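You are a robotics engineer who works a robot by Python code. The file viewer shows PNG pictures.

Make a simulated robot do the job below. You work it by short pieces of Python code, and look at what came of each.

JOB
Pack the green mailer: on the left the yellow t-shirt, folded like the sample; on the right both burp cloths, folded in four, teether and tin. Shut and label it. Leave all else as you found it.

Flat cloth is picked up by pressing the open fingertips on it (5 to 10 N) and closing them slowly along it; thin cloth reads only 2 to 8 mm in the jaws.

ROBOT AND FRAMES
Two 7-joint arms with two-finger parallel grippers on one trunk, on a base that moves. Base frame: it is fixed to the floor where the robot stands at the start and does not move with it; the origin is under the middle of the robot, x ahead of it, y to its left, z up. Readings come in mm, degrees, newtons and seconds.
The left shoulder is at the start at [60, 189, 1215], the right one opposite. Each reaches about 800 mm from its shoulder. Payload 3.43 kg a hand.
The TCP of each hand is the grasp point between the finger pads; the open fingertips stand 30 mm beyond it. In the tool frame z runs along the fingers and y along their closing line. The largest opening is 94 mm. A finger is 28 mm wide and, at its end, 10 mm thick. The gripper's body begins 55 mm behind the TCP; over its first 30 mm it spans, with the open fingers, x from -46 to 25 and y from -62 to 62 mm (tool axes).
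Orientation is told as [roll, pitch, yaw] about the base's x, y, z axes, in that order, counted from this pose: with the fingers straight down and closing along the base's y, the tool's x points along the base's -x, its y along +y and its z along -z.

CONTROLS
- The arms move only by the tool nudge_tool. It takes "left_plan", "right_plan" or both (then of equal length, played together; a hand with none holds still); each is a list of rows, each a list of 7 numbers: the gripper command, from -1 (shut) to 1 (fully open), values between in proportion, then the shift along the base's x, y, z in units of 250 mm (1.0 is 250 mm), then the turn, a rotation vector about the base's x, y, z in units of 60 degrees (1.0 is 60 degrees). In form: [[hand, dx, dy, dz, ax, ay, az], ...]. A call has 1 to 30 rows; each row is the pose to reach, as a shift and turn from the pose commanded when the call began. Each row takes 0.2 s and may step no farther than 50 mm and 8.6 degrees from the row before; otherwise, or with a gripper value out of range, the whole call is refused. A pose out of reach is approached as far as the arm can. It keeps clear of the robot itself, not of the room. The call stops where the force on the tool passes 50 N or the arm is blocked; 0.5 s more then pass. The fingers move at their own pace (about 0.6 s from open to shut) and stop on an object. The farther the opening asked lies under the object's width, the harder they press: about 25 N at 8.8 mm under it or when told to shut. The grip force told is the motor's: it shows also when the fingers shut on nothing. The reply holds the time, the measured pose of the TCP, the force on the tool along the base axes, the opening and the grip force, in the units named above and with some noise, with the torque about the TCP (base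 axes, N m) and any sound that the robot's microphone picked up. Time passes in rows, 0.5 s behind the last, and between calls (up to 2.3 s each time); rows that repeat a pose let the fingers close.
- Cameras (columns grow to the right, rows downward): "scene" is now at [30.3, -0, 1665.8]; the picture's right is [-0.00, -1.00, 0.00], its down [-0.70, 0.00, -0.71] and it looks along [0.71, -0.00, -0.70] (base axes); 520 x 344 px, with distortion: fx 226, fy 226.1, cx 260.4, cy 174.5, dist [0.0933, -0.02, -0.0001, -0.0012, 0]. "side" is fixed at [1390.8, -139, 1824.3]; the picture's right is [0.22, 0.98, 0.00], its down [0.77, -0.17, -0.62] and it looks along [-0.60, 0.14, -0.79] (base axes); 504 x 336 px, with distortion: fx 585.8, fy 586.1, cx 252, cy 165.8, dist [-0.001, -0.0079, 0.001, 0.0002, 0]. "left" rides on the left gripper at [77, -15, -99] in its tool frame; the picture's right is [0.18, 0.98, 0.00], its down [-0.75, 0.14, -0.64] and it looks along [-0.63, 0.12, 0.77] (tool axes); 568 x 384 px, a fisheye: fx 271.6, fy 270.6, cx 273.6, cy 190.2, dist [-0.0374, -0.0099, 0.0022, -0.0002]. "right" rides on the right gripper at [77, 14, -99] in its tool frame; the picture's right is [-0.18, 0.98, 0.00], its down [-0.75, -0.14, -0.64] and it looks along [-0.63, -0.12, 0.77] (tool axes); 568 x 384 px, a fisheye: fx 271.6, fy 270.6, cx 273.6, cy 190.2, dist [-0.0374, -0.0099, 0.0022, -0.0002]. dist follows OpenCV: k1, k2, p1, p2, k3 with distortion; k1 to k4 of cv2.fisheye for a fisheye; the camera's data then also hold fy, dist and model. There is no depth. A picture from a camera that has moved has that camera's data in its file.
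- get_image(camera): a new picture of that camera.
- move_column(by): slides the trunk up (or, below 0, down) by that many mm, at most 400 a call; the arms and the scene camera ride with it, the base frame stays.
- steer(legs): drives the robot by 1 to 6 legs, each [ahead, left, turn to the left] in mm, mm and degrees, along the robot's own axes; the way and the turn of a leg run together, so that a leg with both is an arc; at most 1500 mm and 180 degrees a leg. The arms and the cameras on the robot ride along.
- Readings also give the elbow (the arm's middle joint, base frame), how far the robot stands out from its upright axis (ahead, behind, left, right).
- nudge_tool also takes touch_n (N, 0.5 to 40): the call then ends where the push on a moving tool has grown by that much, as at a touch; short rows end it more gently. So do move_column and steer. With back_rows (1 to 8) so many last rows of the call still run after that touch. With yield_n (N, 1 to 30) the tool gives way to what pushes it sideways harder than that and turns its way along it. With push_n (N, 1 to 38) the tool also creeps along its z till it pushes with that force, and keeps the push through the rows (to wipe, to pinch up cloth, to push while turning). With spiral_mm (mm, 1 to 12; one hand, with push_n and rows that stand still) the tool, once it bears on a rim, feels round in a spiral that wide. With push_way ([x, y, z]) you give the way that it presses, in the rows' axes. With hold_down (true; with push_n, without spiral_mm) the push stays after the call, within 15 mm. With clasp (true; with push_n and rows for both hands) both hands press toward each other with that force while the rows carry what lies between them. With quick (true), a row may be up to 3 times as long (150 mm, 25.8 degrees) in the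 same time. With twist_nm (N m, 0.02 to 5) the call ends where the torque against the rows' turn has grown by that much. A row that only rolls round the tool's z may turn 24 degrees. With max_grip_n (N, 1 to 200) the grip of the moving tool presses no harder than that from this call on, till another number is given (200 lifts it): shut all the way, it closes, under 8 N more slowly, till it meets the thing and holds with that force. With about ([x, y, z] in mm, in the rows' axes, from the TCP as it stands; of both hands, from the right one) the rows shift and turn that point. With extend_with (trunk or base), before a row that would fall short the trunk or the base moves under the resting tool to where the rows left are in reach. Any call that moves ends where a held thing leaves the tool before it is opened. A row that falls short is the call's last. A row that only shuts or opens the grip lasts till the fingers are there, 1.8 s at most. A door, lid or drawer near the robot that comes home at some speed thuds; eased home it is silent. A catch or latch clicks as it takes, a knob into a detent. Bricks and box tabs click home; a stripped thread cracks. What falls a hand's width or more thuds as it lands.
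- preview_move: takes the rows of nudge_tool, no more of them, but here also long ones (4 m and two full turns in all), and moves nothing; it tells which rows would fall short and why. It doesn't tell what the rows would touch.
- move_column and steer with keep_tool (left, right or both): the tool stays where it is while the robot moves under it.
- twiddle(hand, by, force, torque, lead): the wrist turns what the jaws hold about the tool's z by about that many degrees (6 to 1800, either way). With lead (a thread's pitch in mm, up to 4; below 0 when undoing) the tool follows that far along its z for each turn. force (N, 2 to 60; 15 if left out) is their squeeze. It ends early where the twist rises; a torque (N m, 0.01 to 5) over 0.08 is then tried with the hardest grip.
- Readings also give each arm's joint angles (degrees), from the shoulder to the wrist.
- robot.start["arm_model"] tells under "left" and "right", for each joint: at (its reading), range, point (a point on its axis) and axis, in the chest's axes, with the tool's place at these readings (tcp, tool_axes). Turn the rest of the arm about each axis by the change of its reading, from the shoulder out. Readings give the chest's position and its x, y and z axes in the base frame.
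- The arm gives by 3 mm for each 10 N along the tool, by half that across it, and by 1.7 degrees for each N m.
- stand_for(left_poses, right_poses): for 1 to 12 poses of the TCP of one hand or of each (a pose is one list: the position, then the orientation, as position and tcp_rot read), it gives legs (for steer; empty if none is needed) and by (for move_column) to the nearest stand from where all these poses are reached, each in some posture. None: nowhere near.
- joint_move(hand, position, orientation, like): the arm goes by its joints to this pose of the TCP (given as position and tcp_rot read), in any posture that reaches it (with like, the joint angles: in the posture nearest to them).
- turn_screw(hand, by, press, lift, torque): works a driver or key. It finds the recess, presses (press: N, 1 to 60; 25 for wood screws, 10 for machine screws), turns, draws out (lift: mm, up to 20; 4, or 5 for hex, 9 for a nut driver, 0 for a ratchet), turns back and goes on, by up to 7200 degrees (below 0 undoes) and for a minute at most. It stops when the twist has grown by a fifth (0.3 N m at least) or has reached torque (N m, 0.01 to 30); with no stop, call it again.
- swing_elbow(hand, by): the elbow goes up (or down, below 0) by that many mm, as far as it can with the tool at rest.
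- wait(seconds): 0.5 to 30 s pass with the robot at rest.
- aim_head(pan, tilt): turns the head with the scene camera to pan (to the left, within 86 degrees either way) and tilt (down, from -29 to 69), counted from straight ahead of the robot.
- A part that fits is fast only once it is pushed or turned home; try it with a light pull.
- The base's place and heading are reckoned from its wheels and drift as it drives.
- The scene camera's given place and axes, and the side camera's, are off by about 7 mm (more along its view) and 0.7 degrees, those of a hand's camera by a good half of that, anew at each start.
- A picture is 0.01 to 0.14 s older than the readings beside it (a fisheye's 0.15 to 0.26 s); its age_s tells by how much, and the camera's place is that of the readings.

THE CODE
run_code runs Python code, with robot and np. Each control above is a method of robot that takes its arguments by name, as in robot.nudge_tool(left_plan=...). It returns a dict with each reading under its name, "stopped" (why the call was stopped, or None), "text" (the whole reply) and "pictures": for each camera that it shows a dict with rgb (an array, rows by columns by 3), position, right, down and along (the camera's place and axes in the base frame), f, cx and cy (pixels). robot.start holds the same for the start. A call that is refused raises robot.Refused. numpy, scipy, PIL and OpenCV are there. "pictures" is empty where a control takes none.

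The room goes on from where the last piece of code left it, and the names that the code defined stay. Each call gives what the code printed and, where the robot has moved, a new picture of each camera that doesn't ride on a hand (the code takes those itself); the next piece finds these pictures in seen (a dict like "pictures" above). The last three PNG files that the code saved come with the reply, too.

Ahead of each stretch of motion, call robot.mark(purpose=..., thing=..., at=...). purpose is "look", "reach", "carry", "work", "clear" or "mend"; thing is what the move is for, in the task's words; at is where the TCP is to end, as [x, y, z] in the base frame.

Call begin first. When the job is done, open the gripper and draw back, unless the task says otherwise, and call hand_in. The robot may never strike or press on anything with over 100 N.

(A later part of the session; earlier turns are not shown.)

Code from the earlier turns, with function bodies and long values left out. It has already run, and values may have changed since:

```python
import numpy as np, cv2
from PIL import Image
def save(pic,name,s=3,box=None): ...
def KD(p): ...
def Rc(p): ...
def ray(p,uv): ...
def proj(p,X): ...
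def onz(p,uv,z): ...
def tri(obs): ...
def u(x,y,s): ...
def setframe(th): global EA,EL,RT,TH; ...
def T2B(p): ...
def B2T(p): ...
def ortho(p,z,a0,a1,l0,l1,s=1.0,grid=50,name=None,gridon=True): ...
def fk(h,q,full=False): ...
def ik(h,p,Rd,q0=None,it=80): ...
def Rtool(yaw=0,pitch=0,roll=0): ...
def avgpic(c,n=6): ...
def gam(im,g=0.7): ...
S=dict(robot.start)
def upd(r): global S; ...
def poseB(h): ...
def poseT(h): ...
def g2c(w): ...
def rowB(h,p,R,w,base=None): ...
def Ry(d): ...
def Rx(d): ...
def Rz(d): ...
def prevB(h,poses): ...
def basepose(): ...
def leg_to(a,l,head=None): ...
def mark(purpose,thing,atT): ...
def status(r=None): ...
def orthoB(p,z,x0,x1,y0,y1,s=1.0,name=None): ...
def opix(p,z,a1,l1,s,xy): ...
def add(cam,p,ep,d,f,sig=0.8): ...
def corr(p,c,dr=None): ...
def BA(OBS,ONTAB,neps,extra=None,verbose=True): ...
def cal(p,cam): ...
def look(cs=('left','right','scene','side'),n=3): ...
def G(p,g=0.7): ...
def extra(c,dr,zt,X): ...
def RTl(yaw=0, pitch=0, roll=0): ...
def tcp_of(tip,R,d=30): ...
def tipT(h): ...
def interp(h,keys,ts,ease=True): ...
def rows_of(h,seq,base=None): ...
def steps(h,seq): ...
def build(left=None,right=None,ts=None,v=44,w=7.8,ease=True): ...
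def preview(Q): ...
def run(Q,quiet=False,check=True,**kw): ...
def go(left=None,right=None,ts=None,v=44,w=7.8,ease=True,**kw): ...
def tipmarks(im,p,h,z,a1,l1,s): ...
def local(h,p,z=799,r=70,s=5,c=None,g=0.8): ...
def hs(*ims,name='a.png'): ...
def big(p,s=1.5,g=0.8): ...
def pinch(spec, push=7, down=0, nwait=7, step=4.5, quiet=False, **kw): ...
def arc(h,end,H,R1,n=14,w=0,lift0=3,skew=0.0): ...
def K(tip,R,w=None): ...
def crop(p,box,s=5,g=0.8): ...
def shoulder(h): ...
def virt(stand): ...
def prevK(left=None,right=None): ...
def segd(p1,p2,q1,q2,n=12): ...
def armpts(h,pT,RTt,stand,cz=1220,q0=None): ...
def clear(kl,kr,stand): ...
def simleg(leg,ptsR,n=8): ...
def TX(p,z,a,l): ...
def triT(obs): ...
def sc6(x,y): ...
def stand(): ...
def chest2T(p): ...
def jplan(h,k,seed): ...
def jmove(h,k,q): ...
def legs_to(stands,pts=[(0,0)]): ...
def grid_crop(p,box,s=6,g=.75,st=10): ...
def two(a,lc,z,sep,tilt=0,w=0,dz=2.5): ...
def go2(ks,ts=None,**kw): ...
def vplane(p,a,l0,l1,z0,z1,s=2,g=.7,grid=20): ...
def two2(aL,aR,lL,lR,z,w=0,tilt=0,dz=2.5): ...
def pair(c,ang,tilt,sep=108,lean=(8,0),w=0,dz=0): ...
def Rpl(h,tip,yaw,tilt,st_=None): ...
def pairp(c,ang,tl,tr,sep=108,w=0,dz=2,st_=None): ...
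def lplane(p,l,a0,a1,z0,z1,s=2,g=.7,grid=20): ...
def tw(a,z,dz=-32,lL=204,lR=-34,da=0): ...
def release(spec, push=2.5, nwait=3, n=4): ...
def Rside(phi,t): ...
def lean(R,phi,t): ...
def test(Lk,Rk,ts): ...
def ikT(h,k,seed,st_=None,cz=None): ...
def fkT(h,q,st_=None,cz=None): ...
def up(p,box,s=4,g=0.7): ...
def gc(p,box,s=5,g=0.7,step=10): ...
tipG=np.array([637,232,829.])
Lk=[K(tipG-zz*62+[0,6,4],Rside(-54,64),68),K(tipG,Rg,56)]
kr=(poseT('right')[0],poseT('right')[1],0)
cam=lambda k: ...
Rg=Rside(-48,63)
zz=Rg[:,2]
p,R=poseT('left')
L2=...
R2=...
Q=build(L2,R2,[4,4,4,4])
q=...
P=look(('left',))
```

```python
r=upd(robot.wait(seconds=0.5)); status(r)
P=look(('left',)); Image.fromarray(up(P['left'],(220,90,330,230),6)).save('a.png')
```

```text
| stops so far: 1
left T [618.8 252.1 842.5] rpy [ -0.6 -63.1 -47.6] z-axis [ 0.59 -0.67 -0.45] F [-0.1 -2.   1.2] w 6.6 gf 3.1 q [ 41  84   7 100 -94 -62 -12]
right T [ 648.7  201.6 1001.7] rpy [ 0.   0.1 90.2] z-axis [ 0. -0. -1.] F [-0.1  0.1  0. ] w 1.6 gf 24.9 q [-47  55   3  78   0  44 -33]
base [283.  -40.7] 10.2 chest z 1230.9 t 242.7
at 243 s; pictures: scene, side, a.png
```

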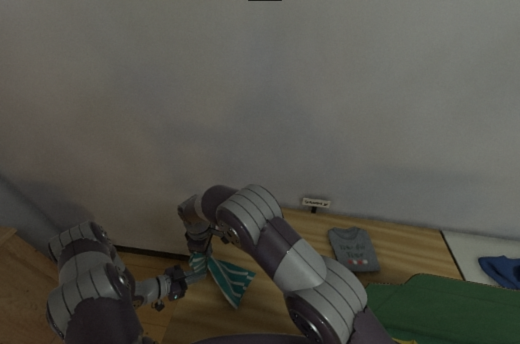

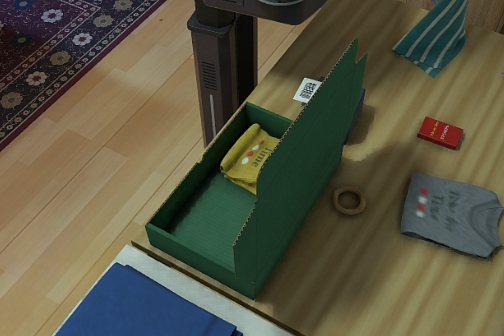

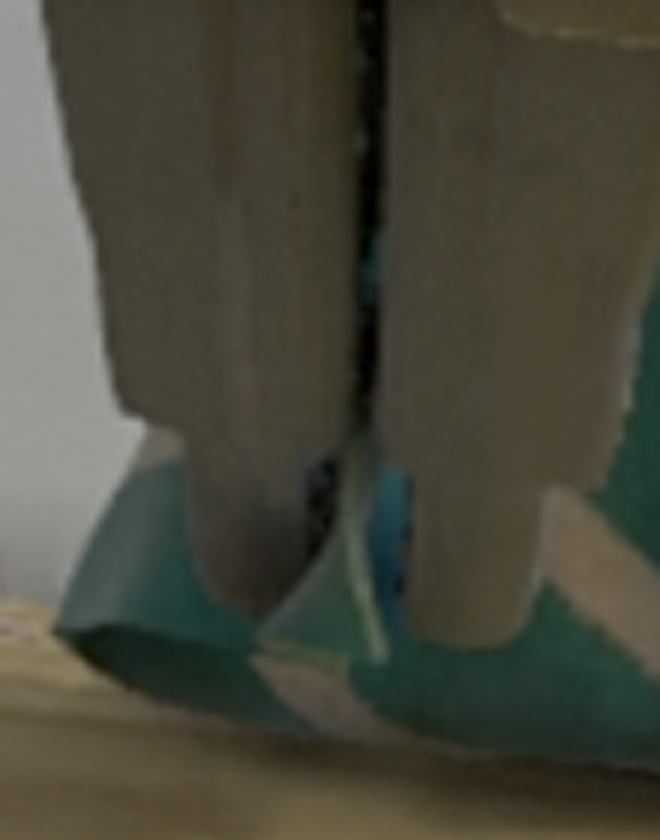

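```python
print(r['text']); print(rows_of('left',[(p,R,36),(p,R,16),(p,R,0)]))
```

```text
clock: 242.7
left_position: [240.9, 623.2, 842.5]
left_tcp_rot: [-0.6, -63.1, -0.9]
left_force: [1.4, -1.4, 1.2]
left_mean force: [1.41, -1.39, 1.28]
left_torque: [0.1, 0.23, 0.12]
left_grip_width: 6.6
left_grip_force: 3.1
left_joint angles: [41.0, 84.2, 7.1, 99.7, -93.5, -61.8, -12.2]
left_elbow: [55.9, 643.8, 1209.0]
right_position: [298.2, 610.4, 1001.7]
right_tcp_rot: [0.0, 0.1, 136.9]
right_force: [-0.1, 0.0, 0.0]
right_mean force: [-0.14, 0.11, -0.08]
right_torque: [-0.01, -0.01, -0.03]
right_grip_width: 1.6
right_grip_force: 24.9
right_joint angles: [-46.7, 55.1, 2.9, 77.5, -0.1, 44.5, -33.3]
right_elbow: [348.9, 399.0, 1377.1]
trunk travel left (down, up): [-803.0, 187.0]
robot x, y, heading: [223.7, 178.1, 56.9]
stands out: [450.0, 250.0, 470.0, 280.0]
chest position: [223.0, 180.0, 1230.9]
chest axes: [[0.5483, 0.8363, -0.0016], [-0.8363, 0.5483, -0.0019], [-0.0007, 0.0024, 1.0]]
head pan, tilt: [0.0, 44.6]
stops so far: 1
[[-0.23404255319148937, np.float64(0.002400000000000091), np.float64(0.0011999999999998182), np.float64(0.0008000000000001819), np.float64(5.235772437275359e-05), np.float64(0.0033329221082723033), np.float64(-5.196758047559218e-18)], [-0.6595744680851063, np.float64(0.002400000000000091), np.float64(0.0011999999999998182), np.float64(0.0008000000000001819), np.float64(5.235772437275359e-05), np.float64(0.0033329221082723033), np.float64(-5.196758047559218e-18)], [-1.0, np.float64(0.002400000000000091), np.float64(0.0011999999999998182), np.float64(0.0008000000000001819), np.float64(5.235772437275359e-05), np.float64(0.0033329221082723033), np.float64(-5.196758047559218e-18)]]
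at 243 s; pictures: none, as the robot has not moved
```

```python
mark('work','teal burp cloth',(615,280,920))
r=go(left=[K((632,262,900),Rside(-50,57),0)],ts=[5])
P=look(n=2)
Image.fromarray(up(P['left'],(130,10,430,260),3.5)).save('a.png')
hs(gc(P['scene'],(160,225,260,315),8,0.6),gc(P['right'],(230,80,400,230),5),name='b.png')
```

```text
rows 5
  | left joints allow a turn about the tool's z of: [170.0, -170.0]
  | stops so far: 1
left T [616.2 281.6 916.4] rpy [ -0.2 -57.  -49.7] z-axis [ 0.54 -0.64 -0.54] F [ 0.1 -1.7  1. ] w 6.6 gf 3.3 q [  43   68    6  111 -100  -56   -5]
right T [ 648.7  201.6 1001.7] rpy [ 0.   0.1 90.2] z-axis [ 0. -0. -1.] F [0.  0.1 0. ] w 1.6 gf 25.0 q [-47  55   3  78   0  44 -33]
base [283.1 -40.7] 10.2 chest z 1230.9 t 244.1
at 244 s; pictures: scene, side, a.png, b.png
```

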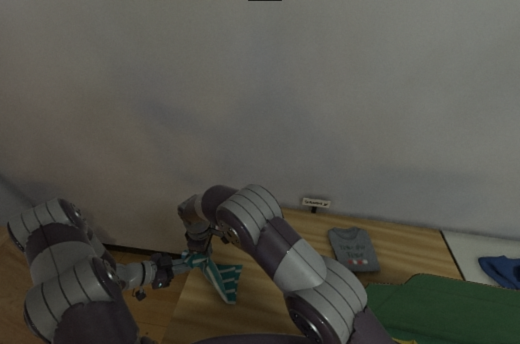

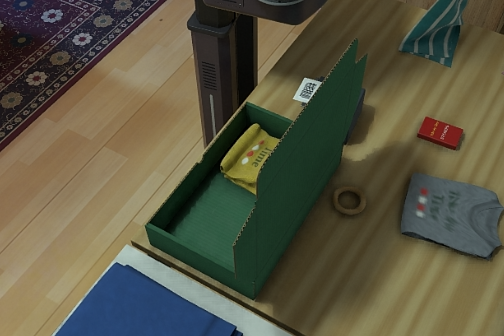

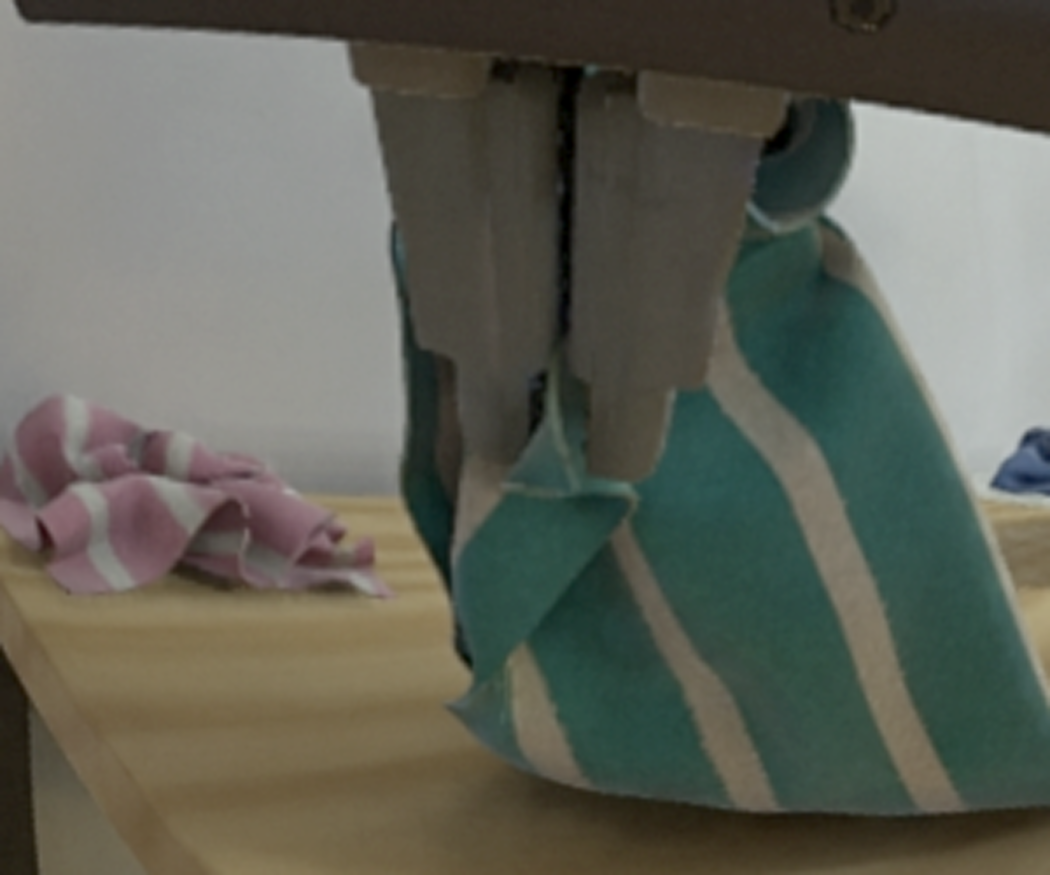

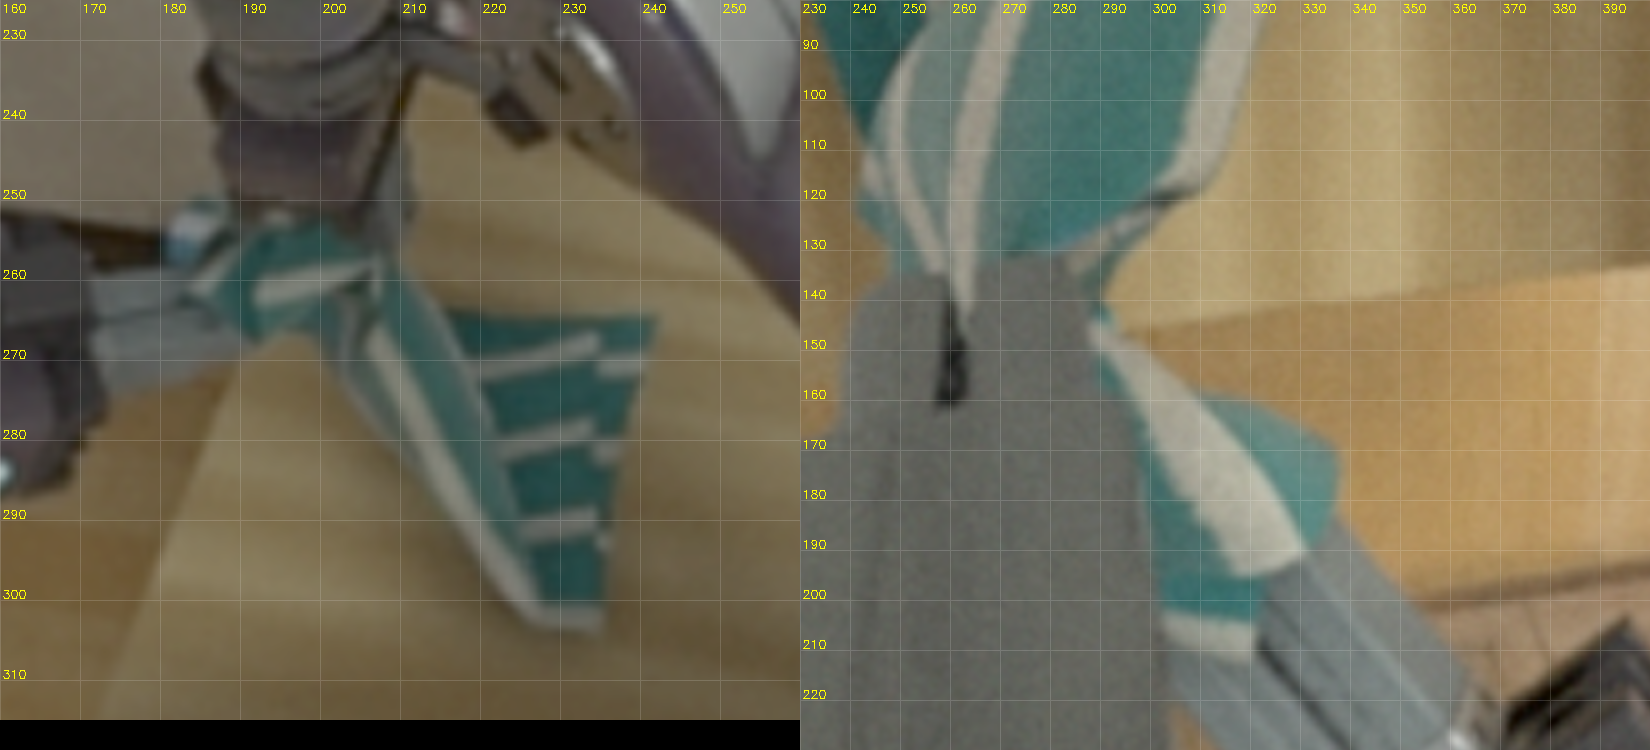

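```python
def Lp(tip,yaw,t,roll=0): return K(tip,Rx(roll)@Rpl('left',tip,yaw,-t),0)
def Rp(tip,yaw,t,roll=0): return K(tip,Rx(roll)@Rpl('right',tip,yaw,-t),0)
L2=[K((665,265,1000),lean(RTl(-80),-18,50),0),Lp((690,238,1065),-88,44),Lp((700,218,1088),-90,8)]
R2=[K((665,158,1040),RTl(90),0),Rp((690,128,1075),90,2),Rp((700,106,1090),90,6)]
Q=build(L2,R2,[4,4,5]); print(len(Q['left']),preview(Q)[:230]); print([clear(a,b,stand())[:3] for a,b in zip(L2,R2)])
q=S['left_joint angles']
for k in Q['left']:
    q=ikT('left',k,q)[0]; print(q,end=' ')
print([round(np.linalg.norm((a[0]+30*a[1][:,2])-(b[0]+30*b[1][:,2]))) for a,b in zip(Q['left'],Q['right'])])
```

```text
21 left hand would fall short: row 18, 19, 20, 21 (row 18: the arm can't take that pose from this posture; short by 6.0 mm and 6.0 degrees; no clear posture reaches the last pose from here; it does with the base -71.0 mm ahead and 71
[(0, 0, 181), (0, 0, 131), (0, 0, 118)]
[ 42  68   6 111 -99 -56  -6] [ 42  66   6 112 -96 -55 -11] [ 41  63   7 115 -92 -55 -18] [ 40  59   8 118 -87 -54 -27] [ 39  55  10 122 -81 -54 -36] [ 38  51  12 125 -75 -54 -46] [ 36  47  13 128 -68 -54 -55] [ 34  42  14 131 -62 -54 -63] [ 31  38  15 133 -55 -53 -69] [ 27  33  16 136 -46 -52 -75] [ 20  28  17 139 -34 -50 -82] [ 13  23  17 141 -20 -47 -89] [  6  20  16 142  -7 -43 -96] [   2   18   14  141    0  -37 -100] [   1   17   11  140    3  -29 -102] [   0   17    7  137    5  -16 -104] [  -1   22   -3  136   22   -3 -120] [ -1  27 -12 134  -4  10 -94] [ -1  30 -13 129  -1  21 -98] [ -1  32 -14 124   0  29 -99] [ -1  32 -15 123   0  32 -99] [96, 96, 97, 99, 101, 104, 107, 111, 114, 116, 115, 113, 111, 110, 111, 111, 112, 112, 112, 112, 112]
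at 244 s; pictures: scene, side
```

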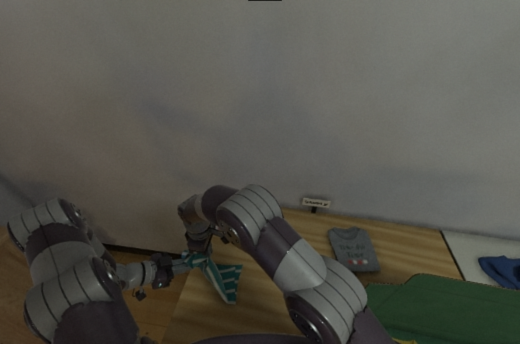

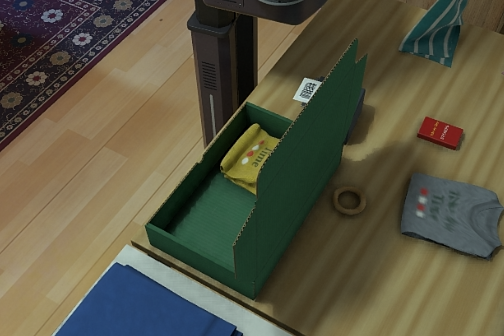

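```python
for (aa,lc,sep,tl,rl,tr,rr) in [(700,162,112,8,0,6,6),(700,162,112,8,-5,6,6),(660,150,112,8,0,6,5),(660,120,112,8,0,6,5),(700,120,112,10,0,10,0),(700,162,112,35,0,6,0),(700,162,125,8,0,6,0)]:
    L2=[K((665,265,1000),lean(RTl(-80),-18,50),0),Lp((aa-10,lc+sep/2+18,1065),-88,44),Lp((aa,lc+sep/2,1088),-90,tl,rl)]
    R2=[K((665,158,1040),RTl(90),0),Rp((aa-10,lc-sep/2+20,1075),90,2),Rp((aa,lc-sep/2,1090),90,tr,rr)]
    Q=build(L2,R2,[4,4,5]); print((aa,lc,sep,tl,rl,tr,rr),len(Q['left']),preview(Q)[:260],[clear(a,b,stand())[2] for a,b in zip(L2,R2)])
```

```text
(700, 162, 112, 8, 0, 6, 6) 21 left hand would fall short: row 18, 19, 20, 21 (row 18: the arm can't take that pose from this posture; short by 6.0 mm and 6.0 degrees; no clear posture reaches the last pose from here; it does with the base -71.0 mm ahead and 71.0 to the left; with extend_wi [181, 132, 131]
(700, 162, 112, 8, -5, 6, 6) 21 every row is in reach [181, 132, 141]
(660, 150, 112, 8, 0, 6, 5) 21 left hand would fall short: row 18, 19, 20, 21 (row 18: joint 4 at its end (1 is at the shoulder); short by 4.0 mm and 4.0 degrees; no clear posture reaches the last pose from here; it does with the base -71.0 mm ahead and 71.0 to the left; with extend_with th [181, 132, 129]
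(660, 120, 112, 8, 0, 6, 5) 21 every row is in reach [181, 138, 130]
(700, 120, 112, 10, 0, 10, 0) 21 every row is in reach [181, 139, 124]
(700, 162, 112, 35, 0, 6, 0) 19 every row is in reach [181, 132, 127]
(700, 162, 125, 8, 0, 6, 0) 21 left hand would fall short: row 18, 19, 20, 21 (row 18: the arm can't take that pose from this posture; short by 6.0 mm and 6.0 degrees; no clear posture reaches the last pose from here; it does with the base -71.0 mm ahead and 71.0 to the left; with extend_wi [181, 140, 131]
at 244 s; pictures: scene, side
```

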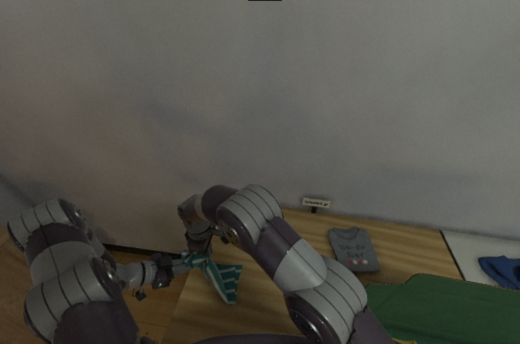

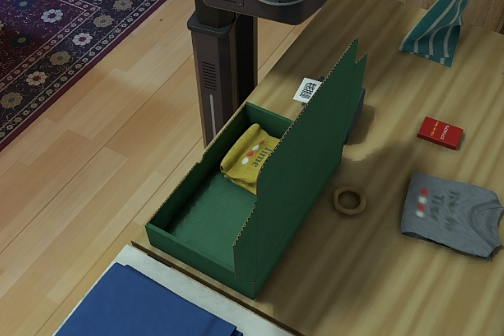

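```python
aa,lc,sep=695,85,112
L2=[K((660,250,1000),lean(RTl(-80),-20,50),0),Lp((aa-10,lc+sep/2+40,1065),-88,44),Lp((aa,lc+sep/2,1090),-90,8)]
R2=[K((660,142,1040),RTl(90),0),Rp((aa-10,lc-sep/2+42,1075),90,4),Rp((aa,lc-sep/2,1092),90,8)]
Q=build(L2,R2,[4,4,5]); print(len(Q['left']),preview(Q)[:260],[clear(a,b,stand())[2] for a,b in zip(L2,R2)])
mark('work','teal burp cloth',L2[-1][0])
r=run(Q)
P=look(n=2)
hs(P['left']['rgb'],P['right']['rgb'],name='a.png')
hs(crop(P['side'],(390,0,504,130),7,0.7),crop(P['scene'],(185,200,305,315),8,0.6),name='b.png')
```

```text
21 left hand would fall short: row 18, 19, 20, 21 (row 18: the arm can't take that pose from this posture; short by 8.0 mm and 6.0 degrees; no clear posture reaches the last pose from here; it does with the base -71.0 mm ahead and 71.0 to the left; it does with t [184, 141, 123]
NOT RUN: left hand would fall short: row 18, 19, 20, 21 (row 18: the arm can't take that pose from this posture; short by 8.0 mm and 6.0 degrees; no clear posture reaches the last pose from here; it does with the base -71.0 mm ahead and 71.0 to the left; it does with the tool turned by [-1.0, 30.0, 3.0] degrees about the base axes; with extend_with the robot looks for a place from which the rows are in reach)
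at 244 s; pictures: scene, side, a.png, b.png
```

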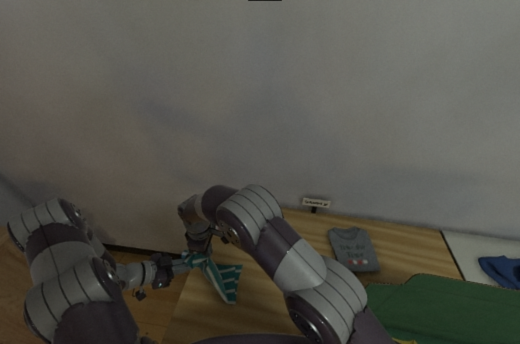

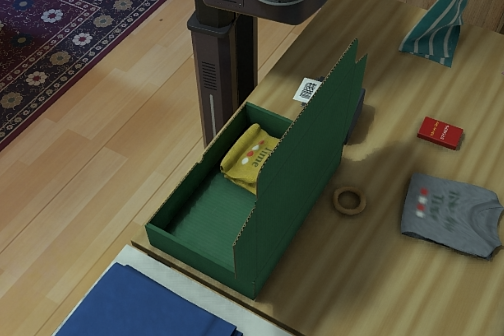

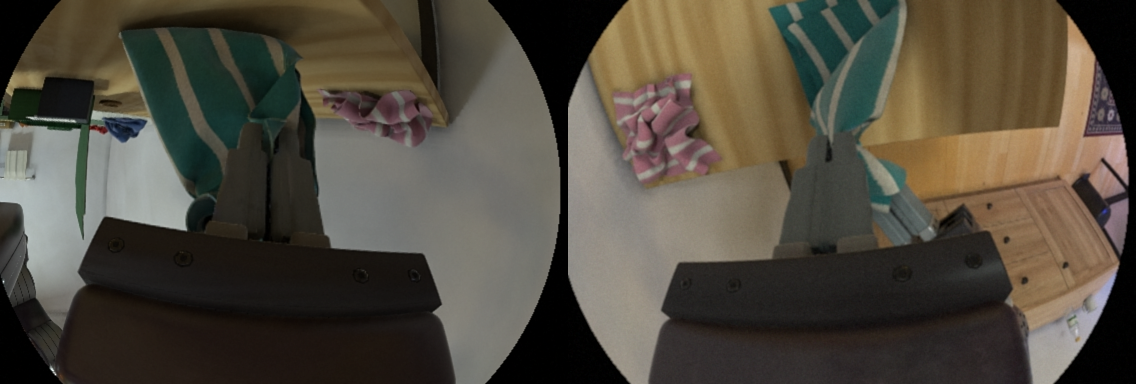

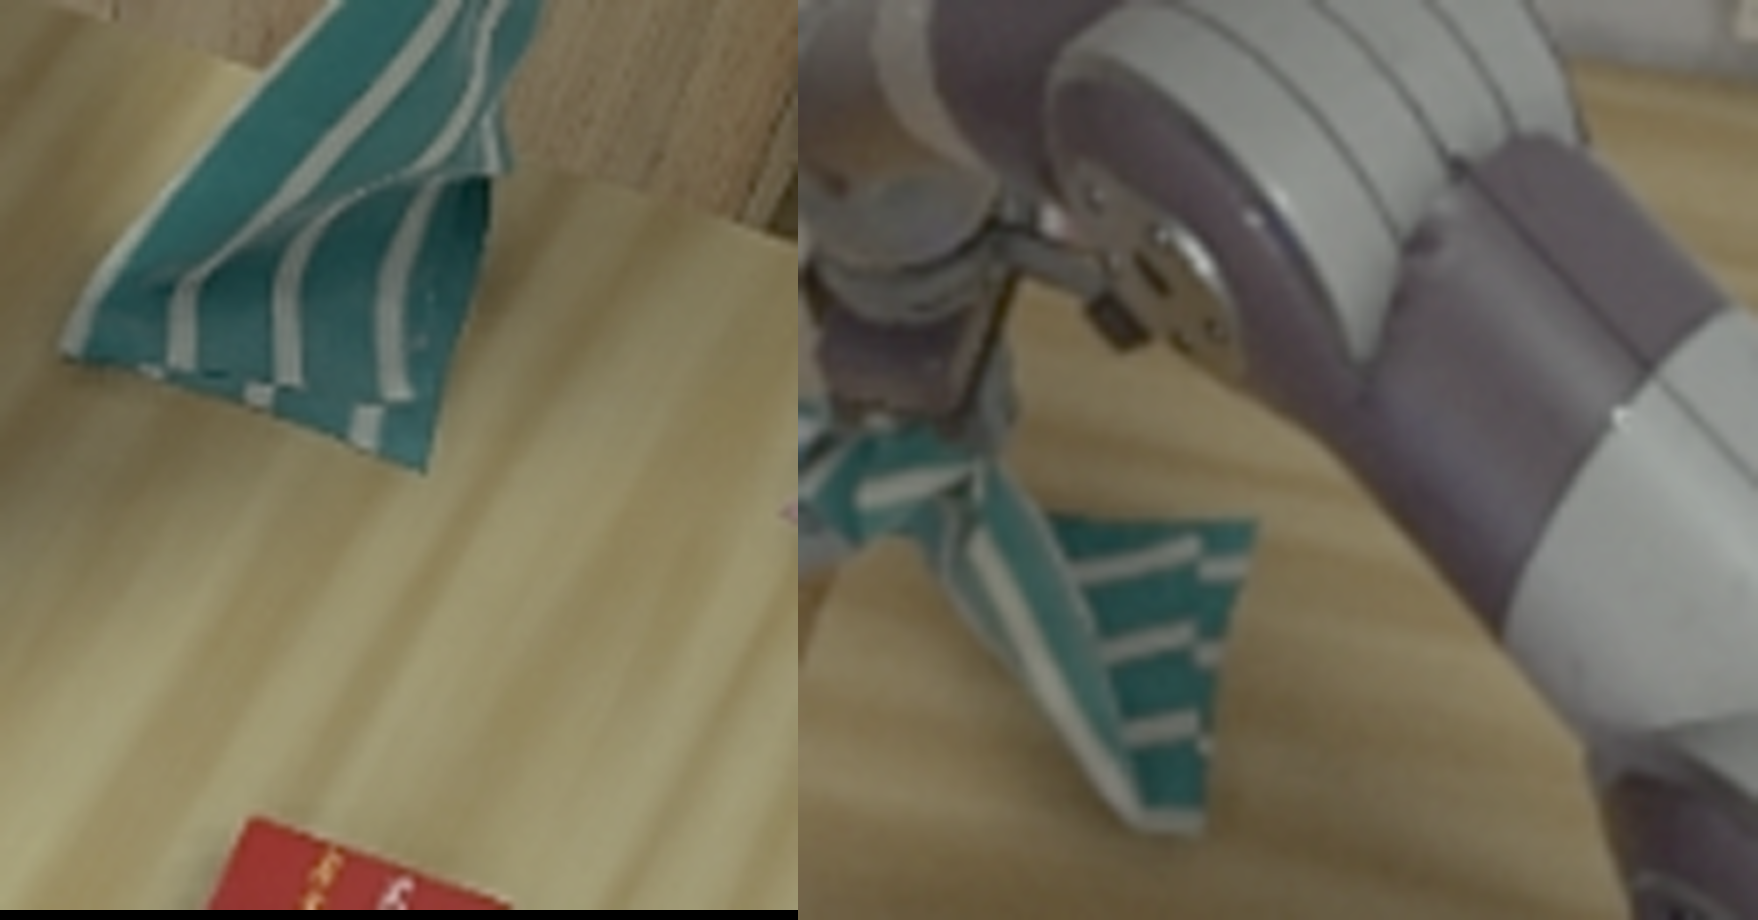

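```python
def mk(aa,lc,sep,rl,t3=44,te=8,n3=7):
    L2=[K((660,250,1000),lean(RTl(-80),-20,50),0),Lp((aa-5,lc+sep/2+10,1075),-89,t3,rl),Lp((aa,lc+sep/2,1090),-90,te,rl)]
    R2=[K((660,142,1040),RTl(90),0),Rp((aa-5,lc-sep/2+10,1080),90,4),Rp((aa,lc-sep/2,1092),90,8)]
    return build(L2,R2,[4,5,n3]),L2,R2
for aa in (695,740):
  for rl in (-4,-3,-2,-1,0,1,2,3,4):
    Q,L2,R2=mk(aa,85,112,rl); t=preview(Q)
    q=S['left_joint angles']
    for k in Q['left']: q=ikT('left',k,q)[0]
    print(aa,rl,len(Q['left']),t[:110],q)
```

```text
695 -4 21 left hand would fall short: row 18, 20, 21 (row 18: the arm can't take that pose from this posture; short by 5 [  -7   30  -12  126 -162  -29   72]
695 -3 21 left hand would fall short: row 18, 19, 20, 21 (row 18: the arm can't take that pose from this posture; short  [  -7   29  -12  126 -162  -28   72]
695 -2 21 left hand would fall short: row 18, 19, 20, 21 (row 18: the arm can't take that pose from this posture; short  [-11  32 -16 126   4  31 -93]
695 -1 21 left hand would fall short: row 18, 19, 20, 21 (row 18: the arm can't take that pose from this posture; short  [-12  31 -14 125   2  31 -90]
695 0 21 every row is in reach [-12  25  -3 119   0  31 -88]
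695 1 21 every row is in reach [-13  30 -12 124  -2  31 -86]
695 2 21 left hand would fall short: row 18, 19, 20, 21 (row 18: the arm can't take that pose from this posture; short  [-14  32 -16 126  -4  31 -83]
695 3 21 left hand would fall short: row 18, 19, 20, 21 (row 18: the arm can't take that pose from this posture; short  [ -13   26   -5  138   82   -2 -170]
695 4 21 left hand would fall short: row 18, 19, 20, 21 (row 18: the arm can't take that pose from this posture; short  [ -14   25   -4  138   83   -3 -170]
740 -4 21 left hand would fall short: row 19, 20, 21 (row 19: joint 3, 5 at its end (1 is at the shoulder); short by 3.0 [  -7   35  -12  116 -162  -33   72]
740 -3 21 left hand would fall short: row 19, 20, 21 (row 19: joint 5 at its end (1 is at the shoulder); short by 5.0 mm [  -7   35  -12  116 -162  -32   72]
740 -2 21 left hand would fall short: row 19, 20, 21 (row 19: joint 5 at its end (1 is at the shoulder); short by 6.0 mm [  -7   35  -12  117 -162  -32   72]
740 -1 21 every row is in reach [-12  35 -10 112   2  36 -90]
740 0 21 every row is in reach [-12  32  -5 109   0  36 -88]
740 1 21 left hand would fall short: row 18, 19, 20, 21 (row 18: the arm can't take that pose from this posture; short  [-13  33  -6 110  -2  36 -86]
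740 2 21 left hand would fall short: row 18, 19, 20, 21 (row 18: the arm can't take that pose from this posture; short  [-13  38 -17 115  -4  36 -84]
740 3 21 left hand would fall short: row 18, 19, 20, 21 (row 18: the arm can't take that pose from this posture; short  [ -13   30   -4  131   82   -2 -170]
740 4 21 left hand would fall short: row 18, 19, 20, 21 (row 18: the arm can't take that pose from this posture; short  [ -13   30   -4  131   82   -3 -170]
at 244 s; pictures: scene, side
```

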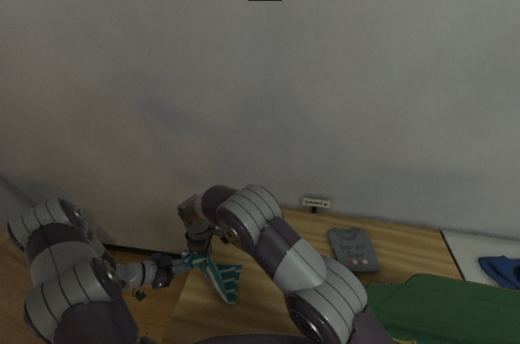

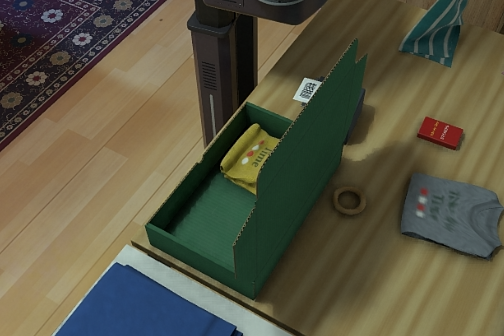

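```python
aa,lc,sep=695,85,112
L2=[K((660,250,1000),lean(RTl(-80),-20,50),0),Lp((aa,lc+sep/2,1090),-90,44)]
R2=[K((660,142,1040),RTl(90),0),Rp((aa,lc-sep/2,1092),90,8)]
Q=build(L2,R2,[4,6]); print(len(Q['left']),preview(Q)[:260],[clear(a,b,stand())[2] for a,b in zip(L2,R2)])
mark('work','teal burp cloth',L2[-1][0])
r=run(Q)
P=look(n=2)
hs(P['left']['rgb'],P['right']['rgb'],name='a.png')
hs(crop(P['side'],(390,0,504,130),7,0.7),crop(P['scene'],(185,200,305,315),8,0.6),name='b.png')
```

```text
15 every row is in reach [184, 147]
rows 15
  | left joints allow a turn about the tool's z of: [80.0, -260.0]
  | right joints allow a turn about the tool's z of: [220.0, -120.0]
  | stops so far: 1
left T [ 674.6  141.2 1111.3] rpy [ 43.9  -1.5 -90.9] z-axis [ 0.69 -0.03 -0.72] F [-0.3 -1.8  0.2] w 6.6 gf 3.1 q [-12   2  27 135   0 -28 -88]
right T [ 691.6   25.6 1122.2] rpy [-6.7 -4.7 90.4] z-axis [ 0.12  0.08 -0.99] F [ 0.2  0.6 -0.4] w 1.6 gf 24.6 q [-28  24   0 114  -1  34 -52]
base [283.  -40.7] 10.2 chest z 1229.3 t 247.8
at 250 s; pictures: scene, side, a.png, b.png
```

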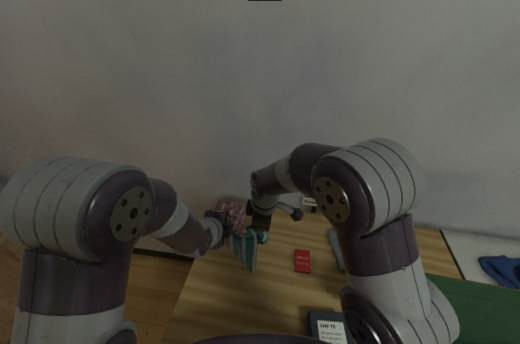

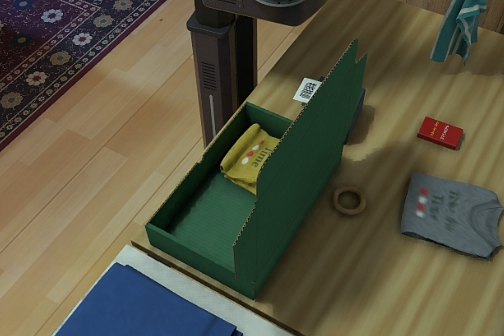

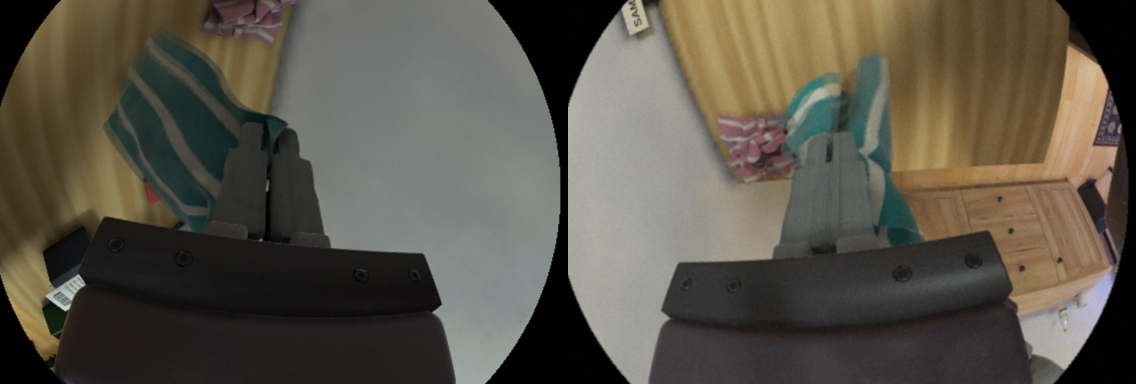

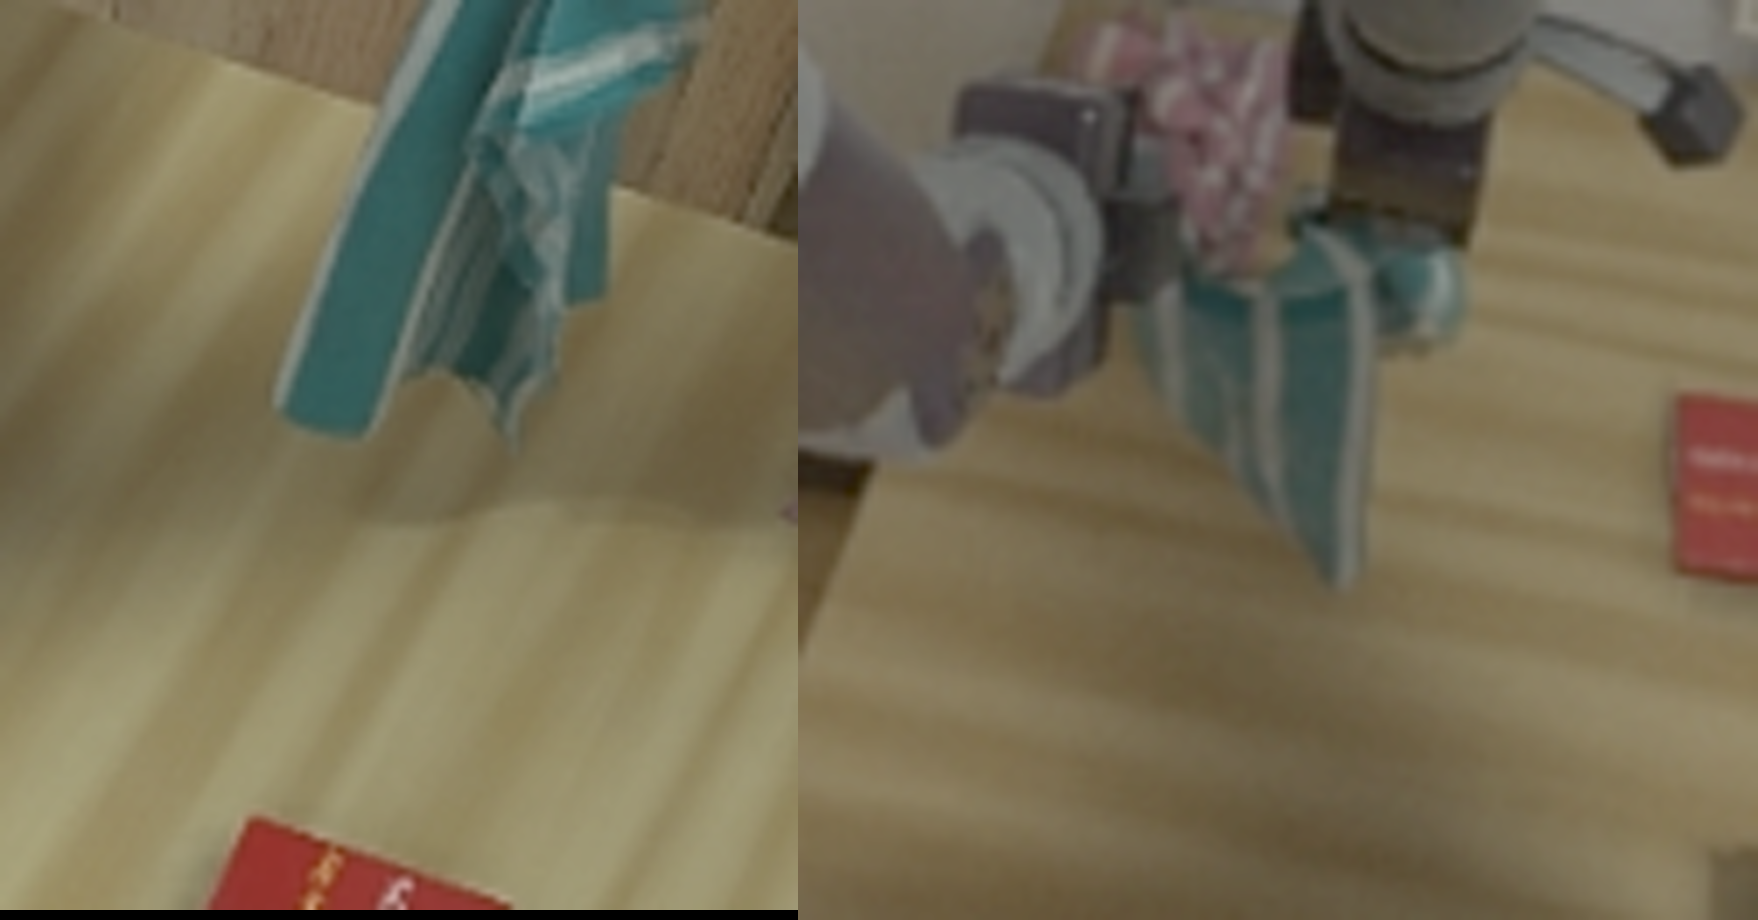

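```python
P=look(n=4)
hs(gc(P['left'],(90,15,330,250),4),gc(P['right'],(195,40,370,255),4.4),name='a.png')
hs(gc(P['side'],(420,0,504,80),10,0.7),gc(P['scene'],(215,215,285,285),11,0.6),name='b.png')
```

```text
at 252 s; pictures: a.png, b.png
```

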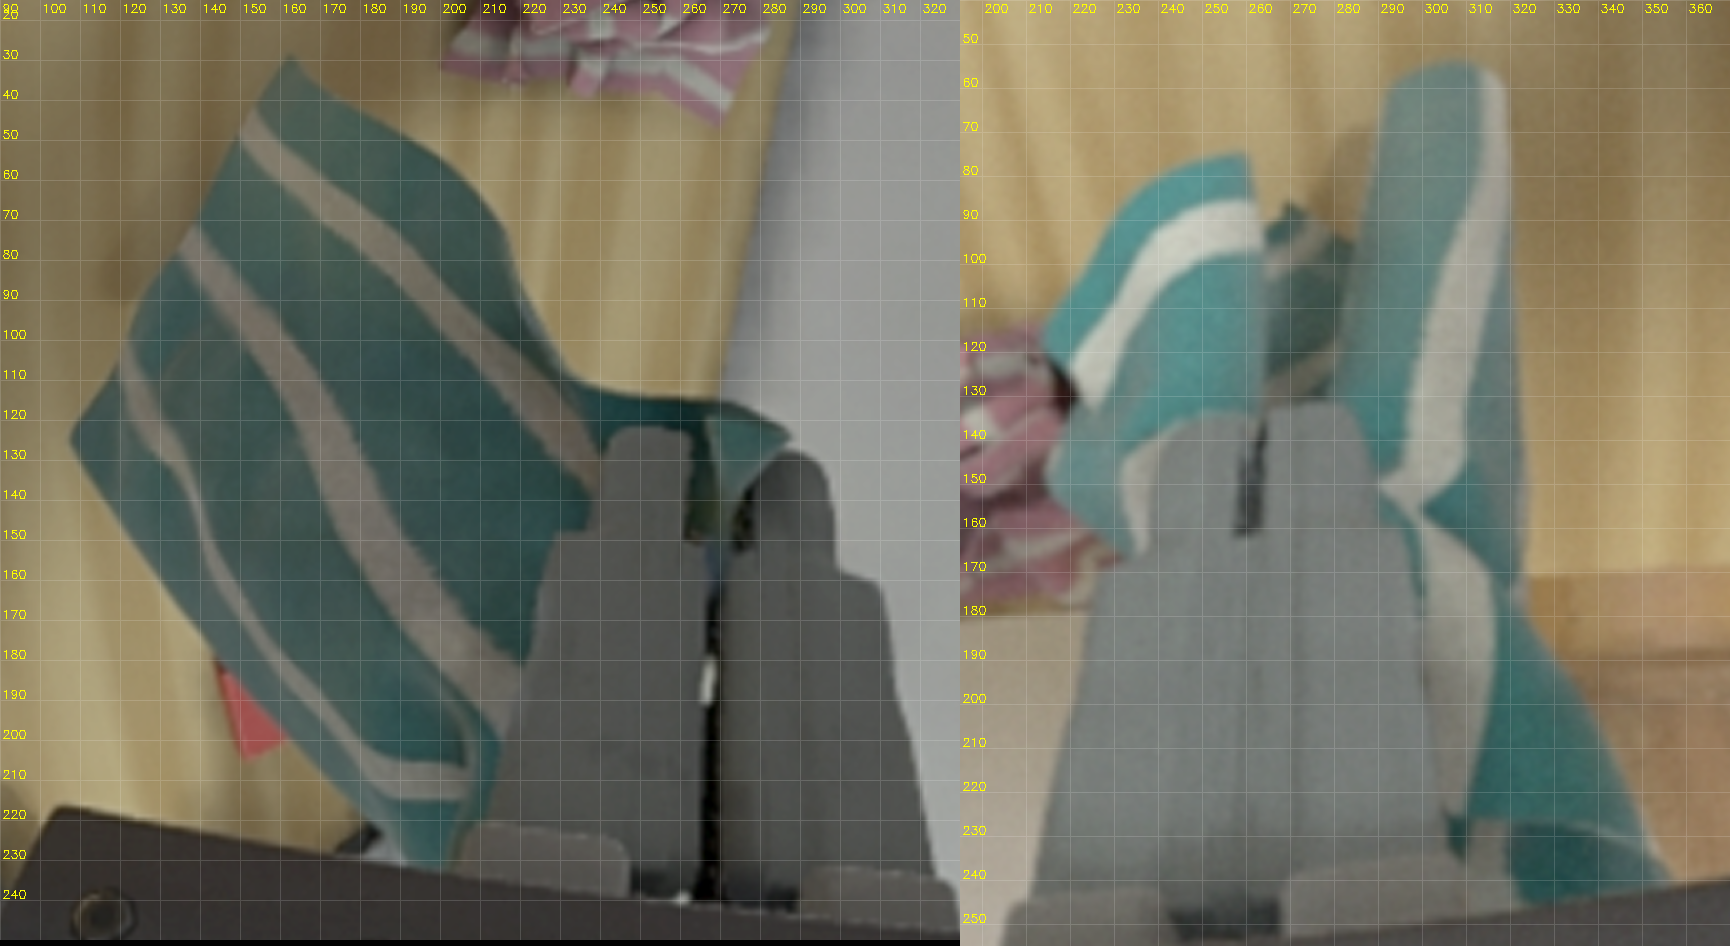

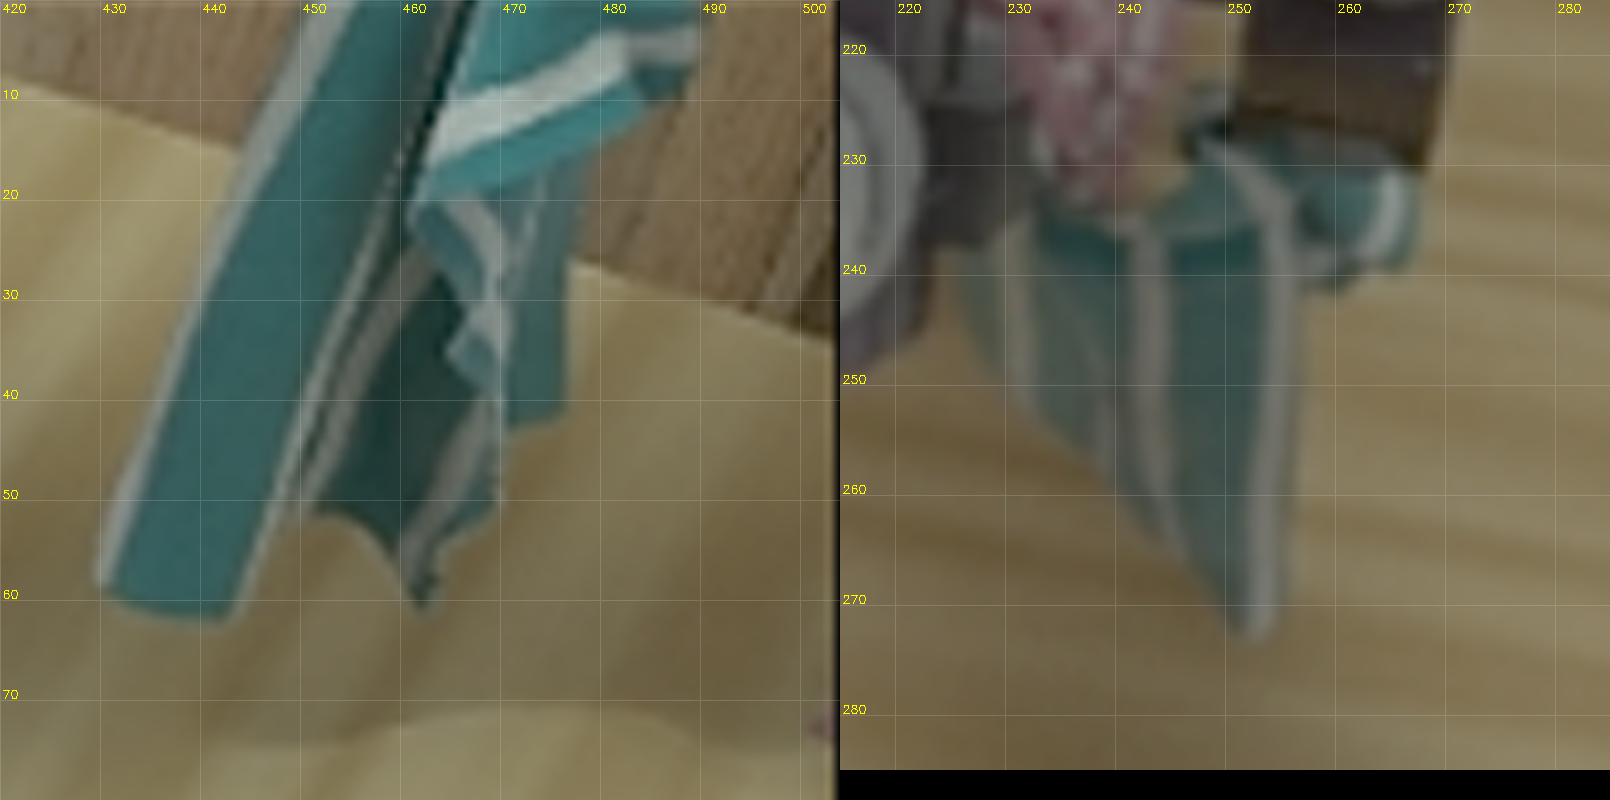

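```python
path=[(682,29,1058),(640,33,1028),(580,52,962),(560,85,898),(558,135,832),(558,156,808)]
L2=[Lp((a,l+112,max(z-2,816)),-90,44) for a,l,z in path]
R2=[Rp(p,90,t) for p,t in zip(path,[8,6,3,0,0,0])]
Q=build(L2,R2,[2,2,4,3,4,2]); print(len(Q['left']),preview(Q)[:260],[clear(a,b,stand())[2] for a,b in zip(L2,R2)])
mark('mend','teal burp cloth',R2[-1][0])
r=run(Q)
P=look(n=2)
hs(P['left']['rgb'],P['right']['rgb'],name='a.png')
hs(ortho(G(P['scene'],0.7),799,480,850,-100,320,2,grid=20),ortho(G(P['side'],0.8),799,480,850,-100,320,2,grid=20),name='b.png')
```

```text
17 left hand would fall short: row 7, 8, 9, 10, 11, 12 (row 7: the arm would meet the robot's body; short by 10.0 mm and 0.0 degrees; another posture of the arm reaches the last pose; with extend_with the robot looks for a place from which the rows are in reach)
 [148, 148, 144, 133, 120, 112]
NOT RUN: left hand would fall short: row 7, 8, 9, 10, 11, 12 (row 7: the arm would meet the robot's body; short by 10.0 mm and 0.0 degrees; another posture of the arm reaches the last pose; with extend_with the robot looks for a place from which the rows are in reach)
right hand would fall short: row 11 (row 11: the arm would meet the other arm; short by 6.0 mm and 0.0 degrees; the last pose is in reach with the trunk moved by 50.0 mm; with extend_with the robot looks for a place from which the rows are in reach)
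at 252 s; pictures: scene, side, a.png, b.png
```

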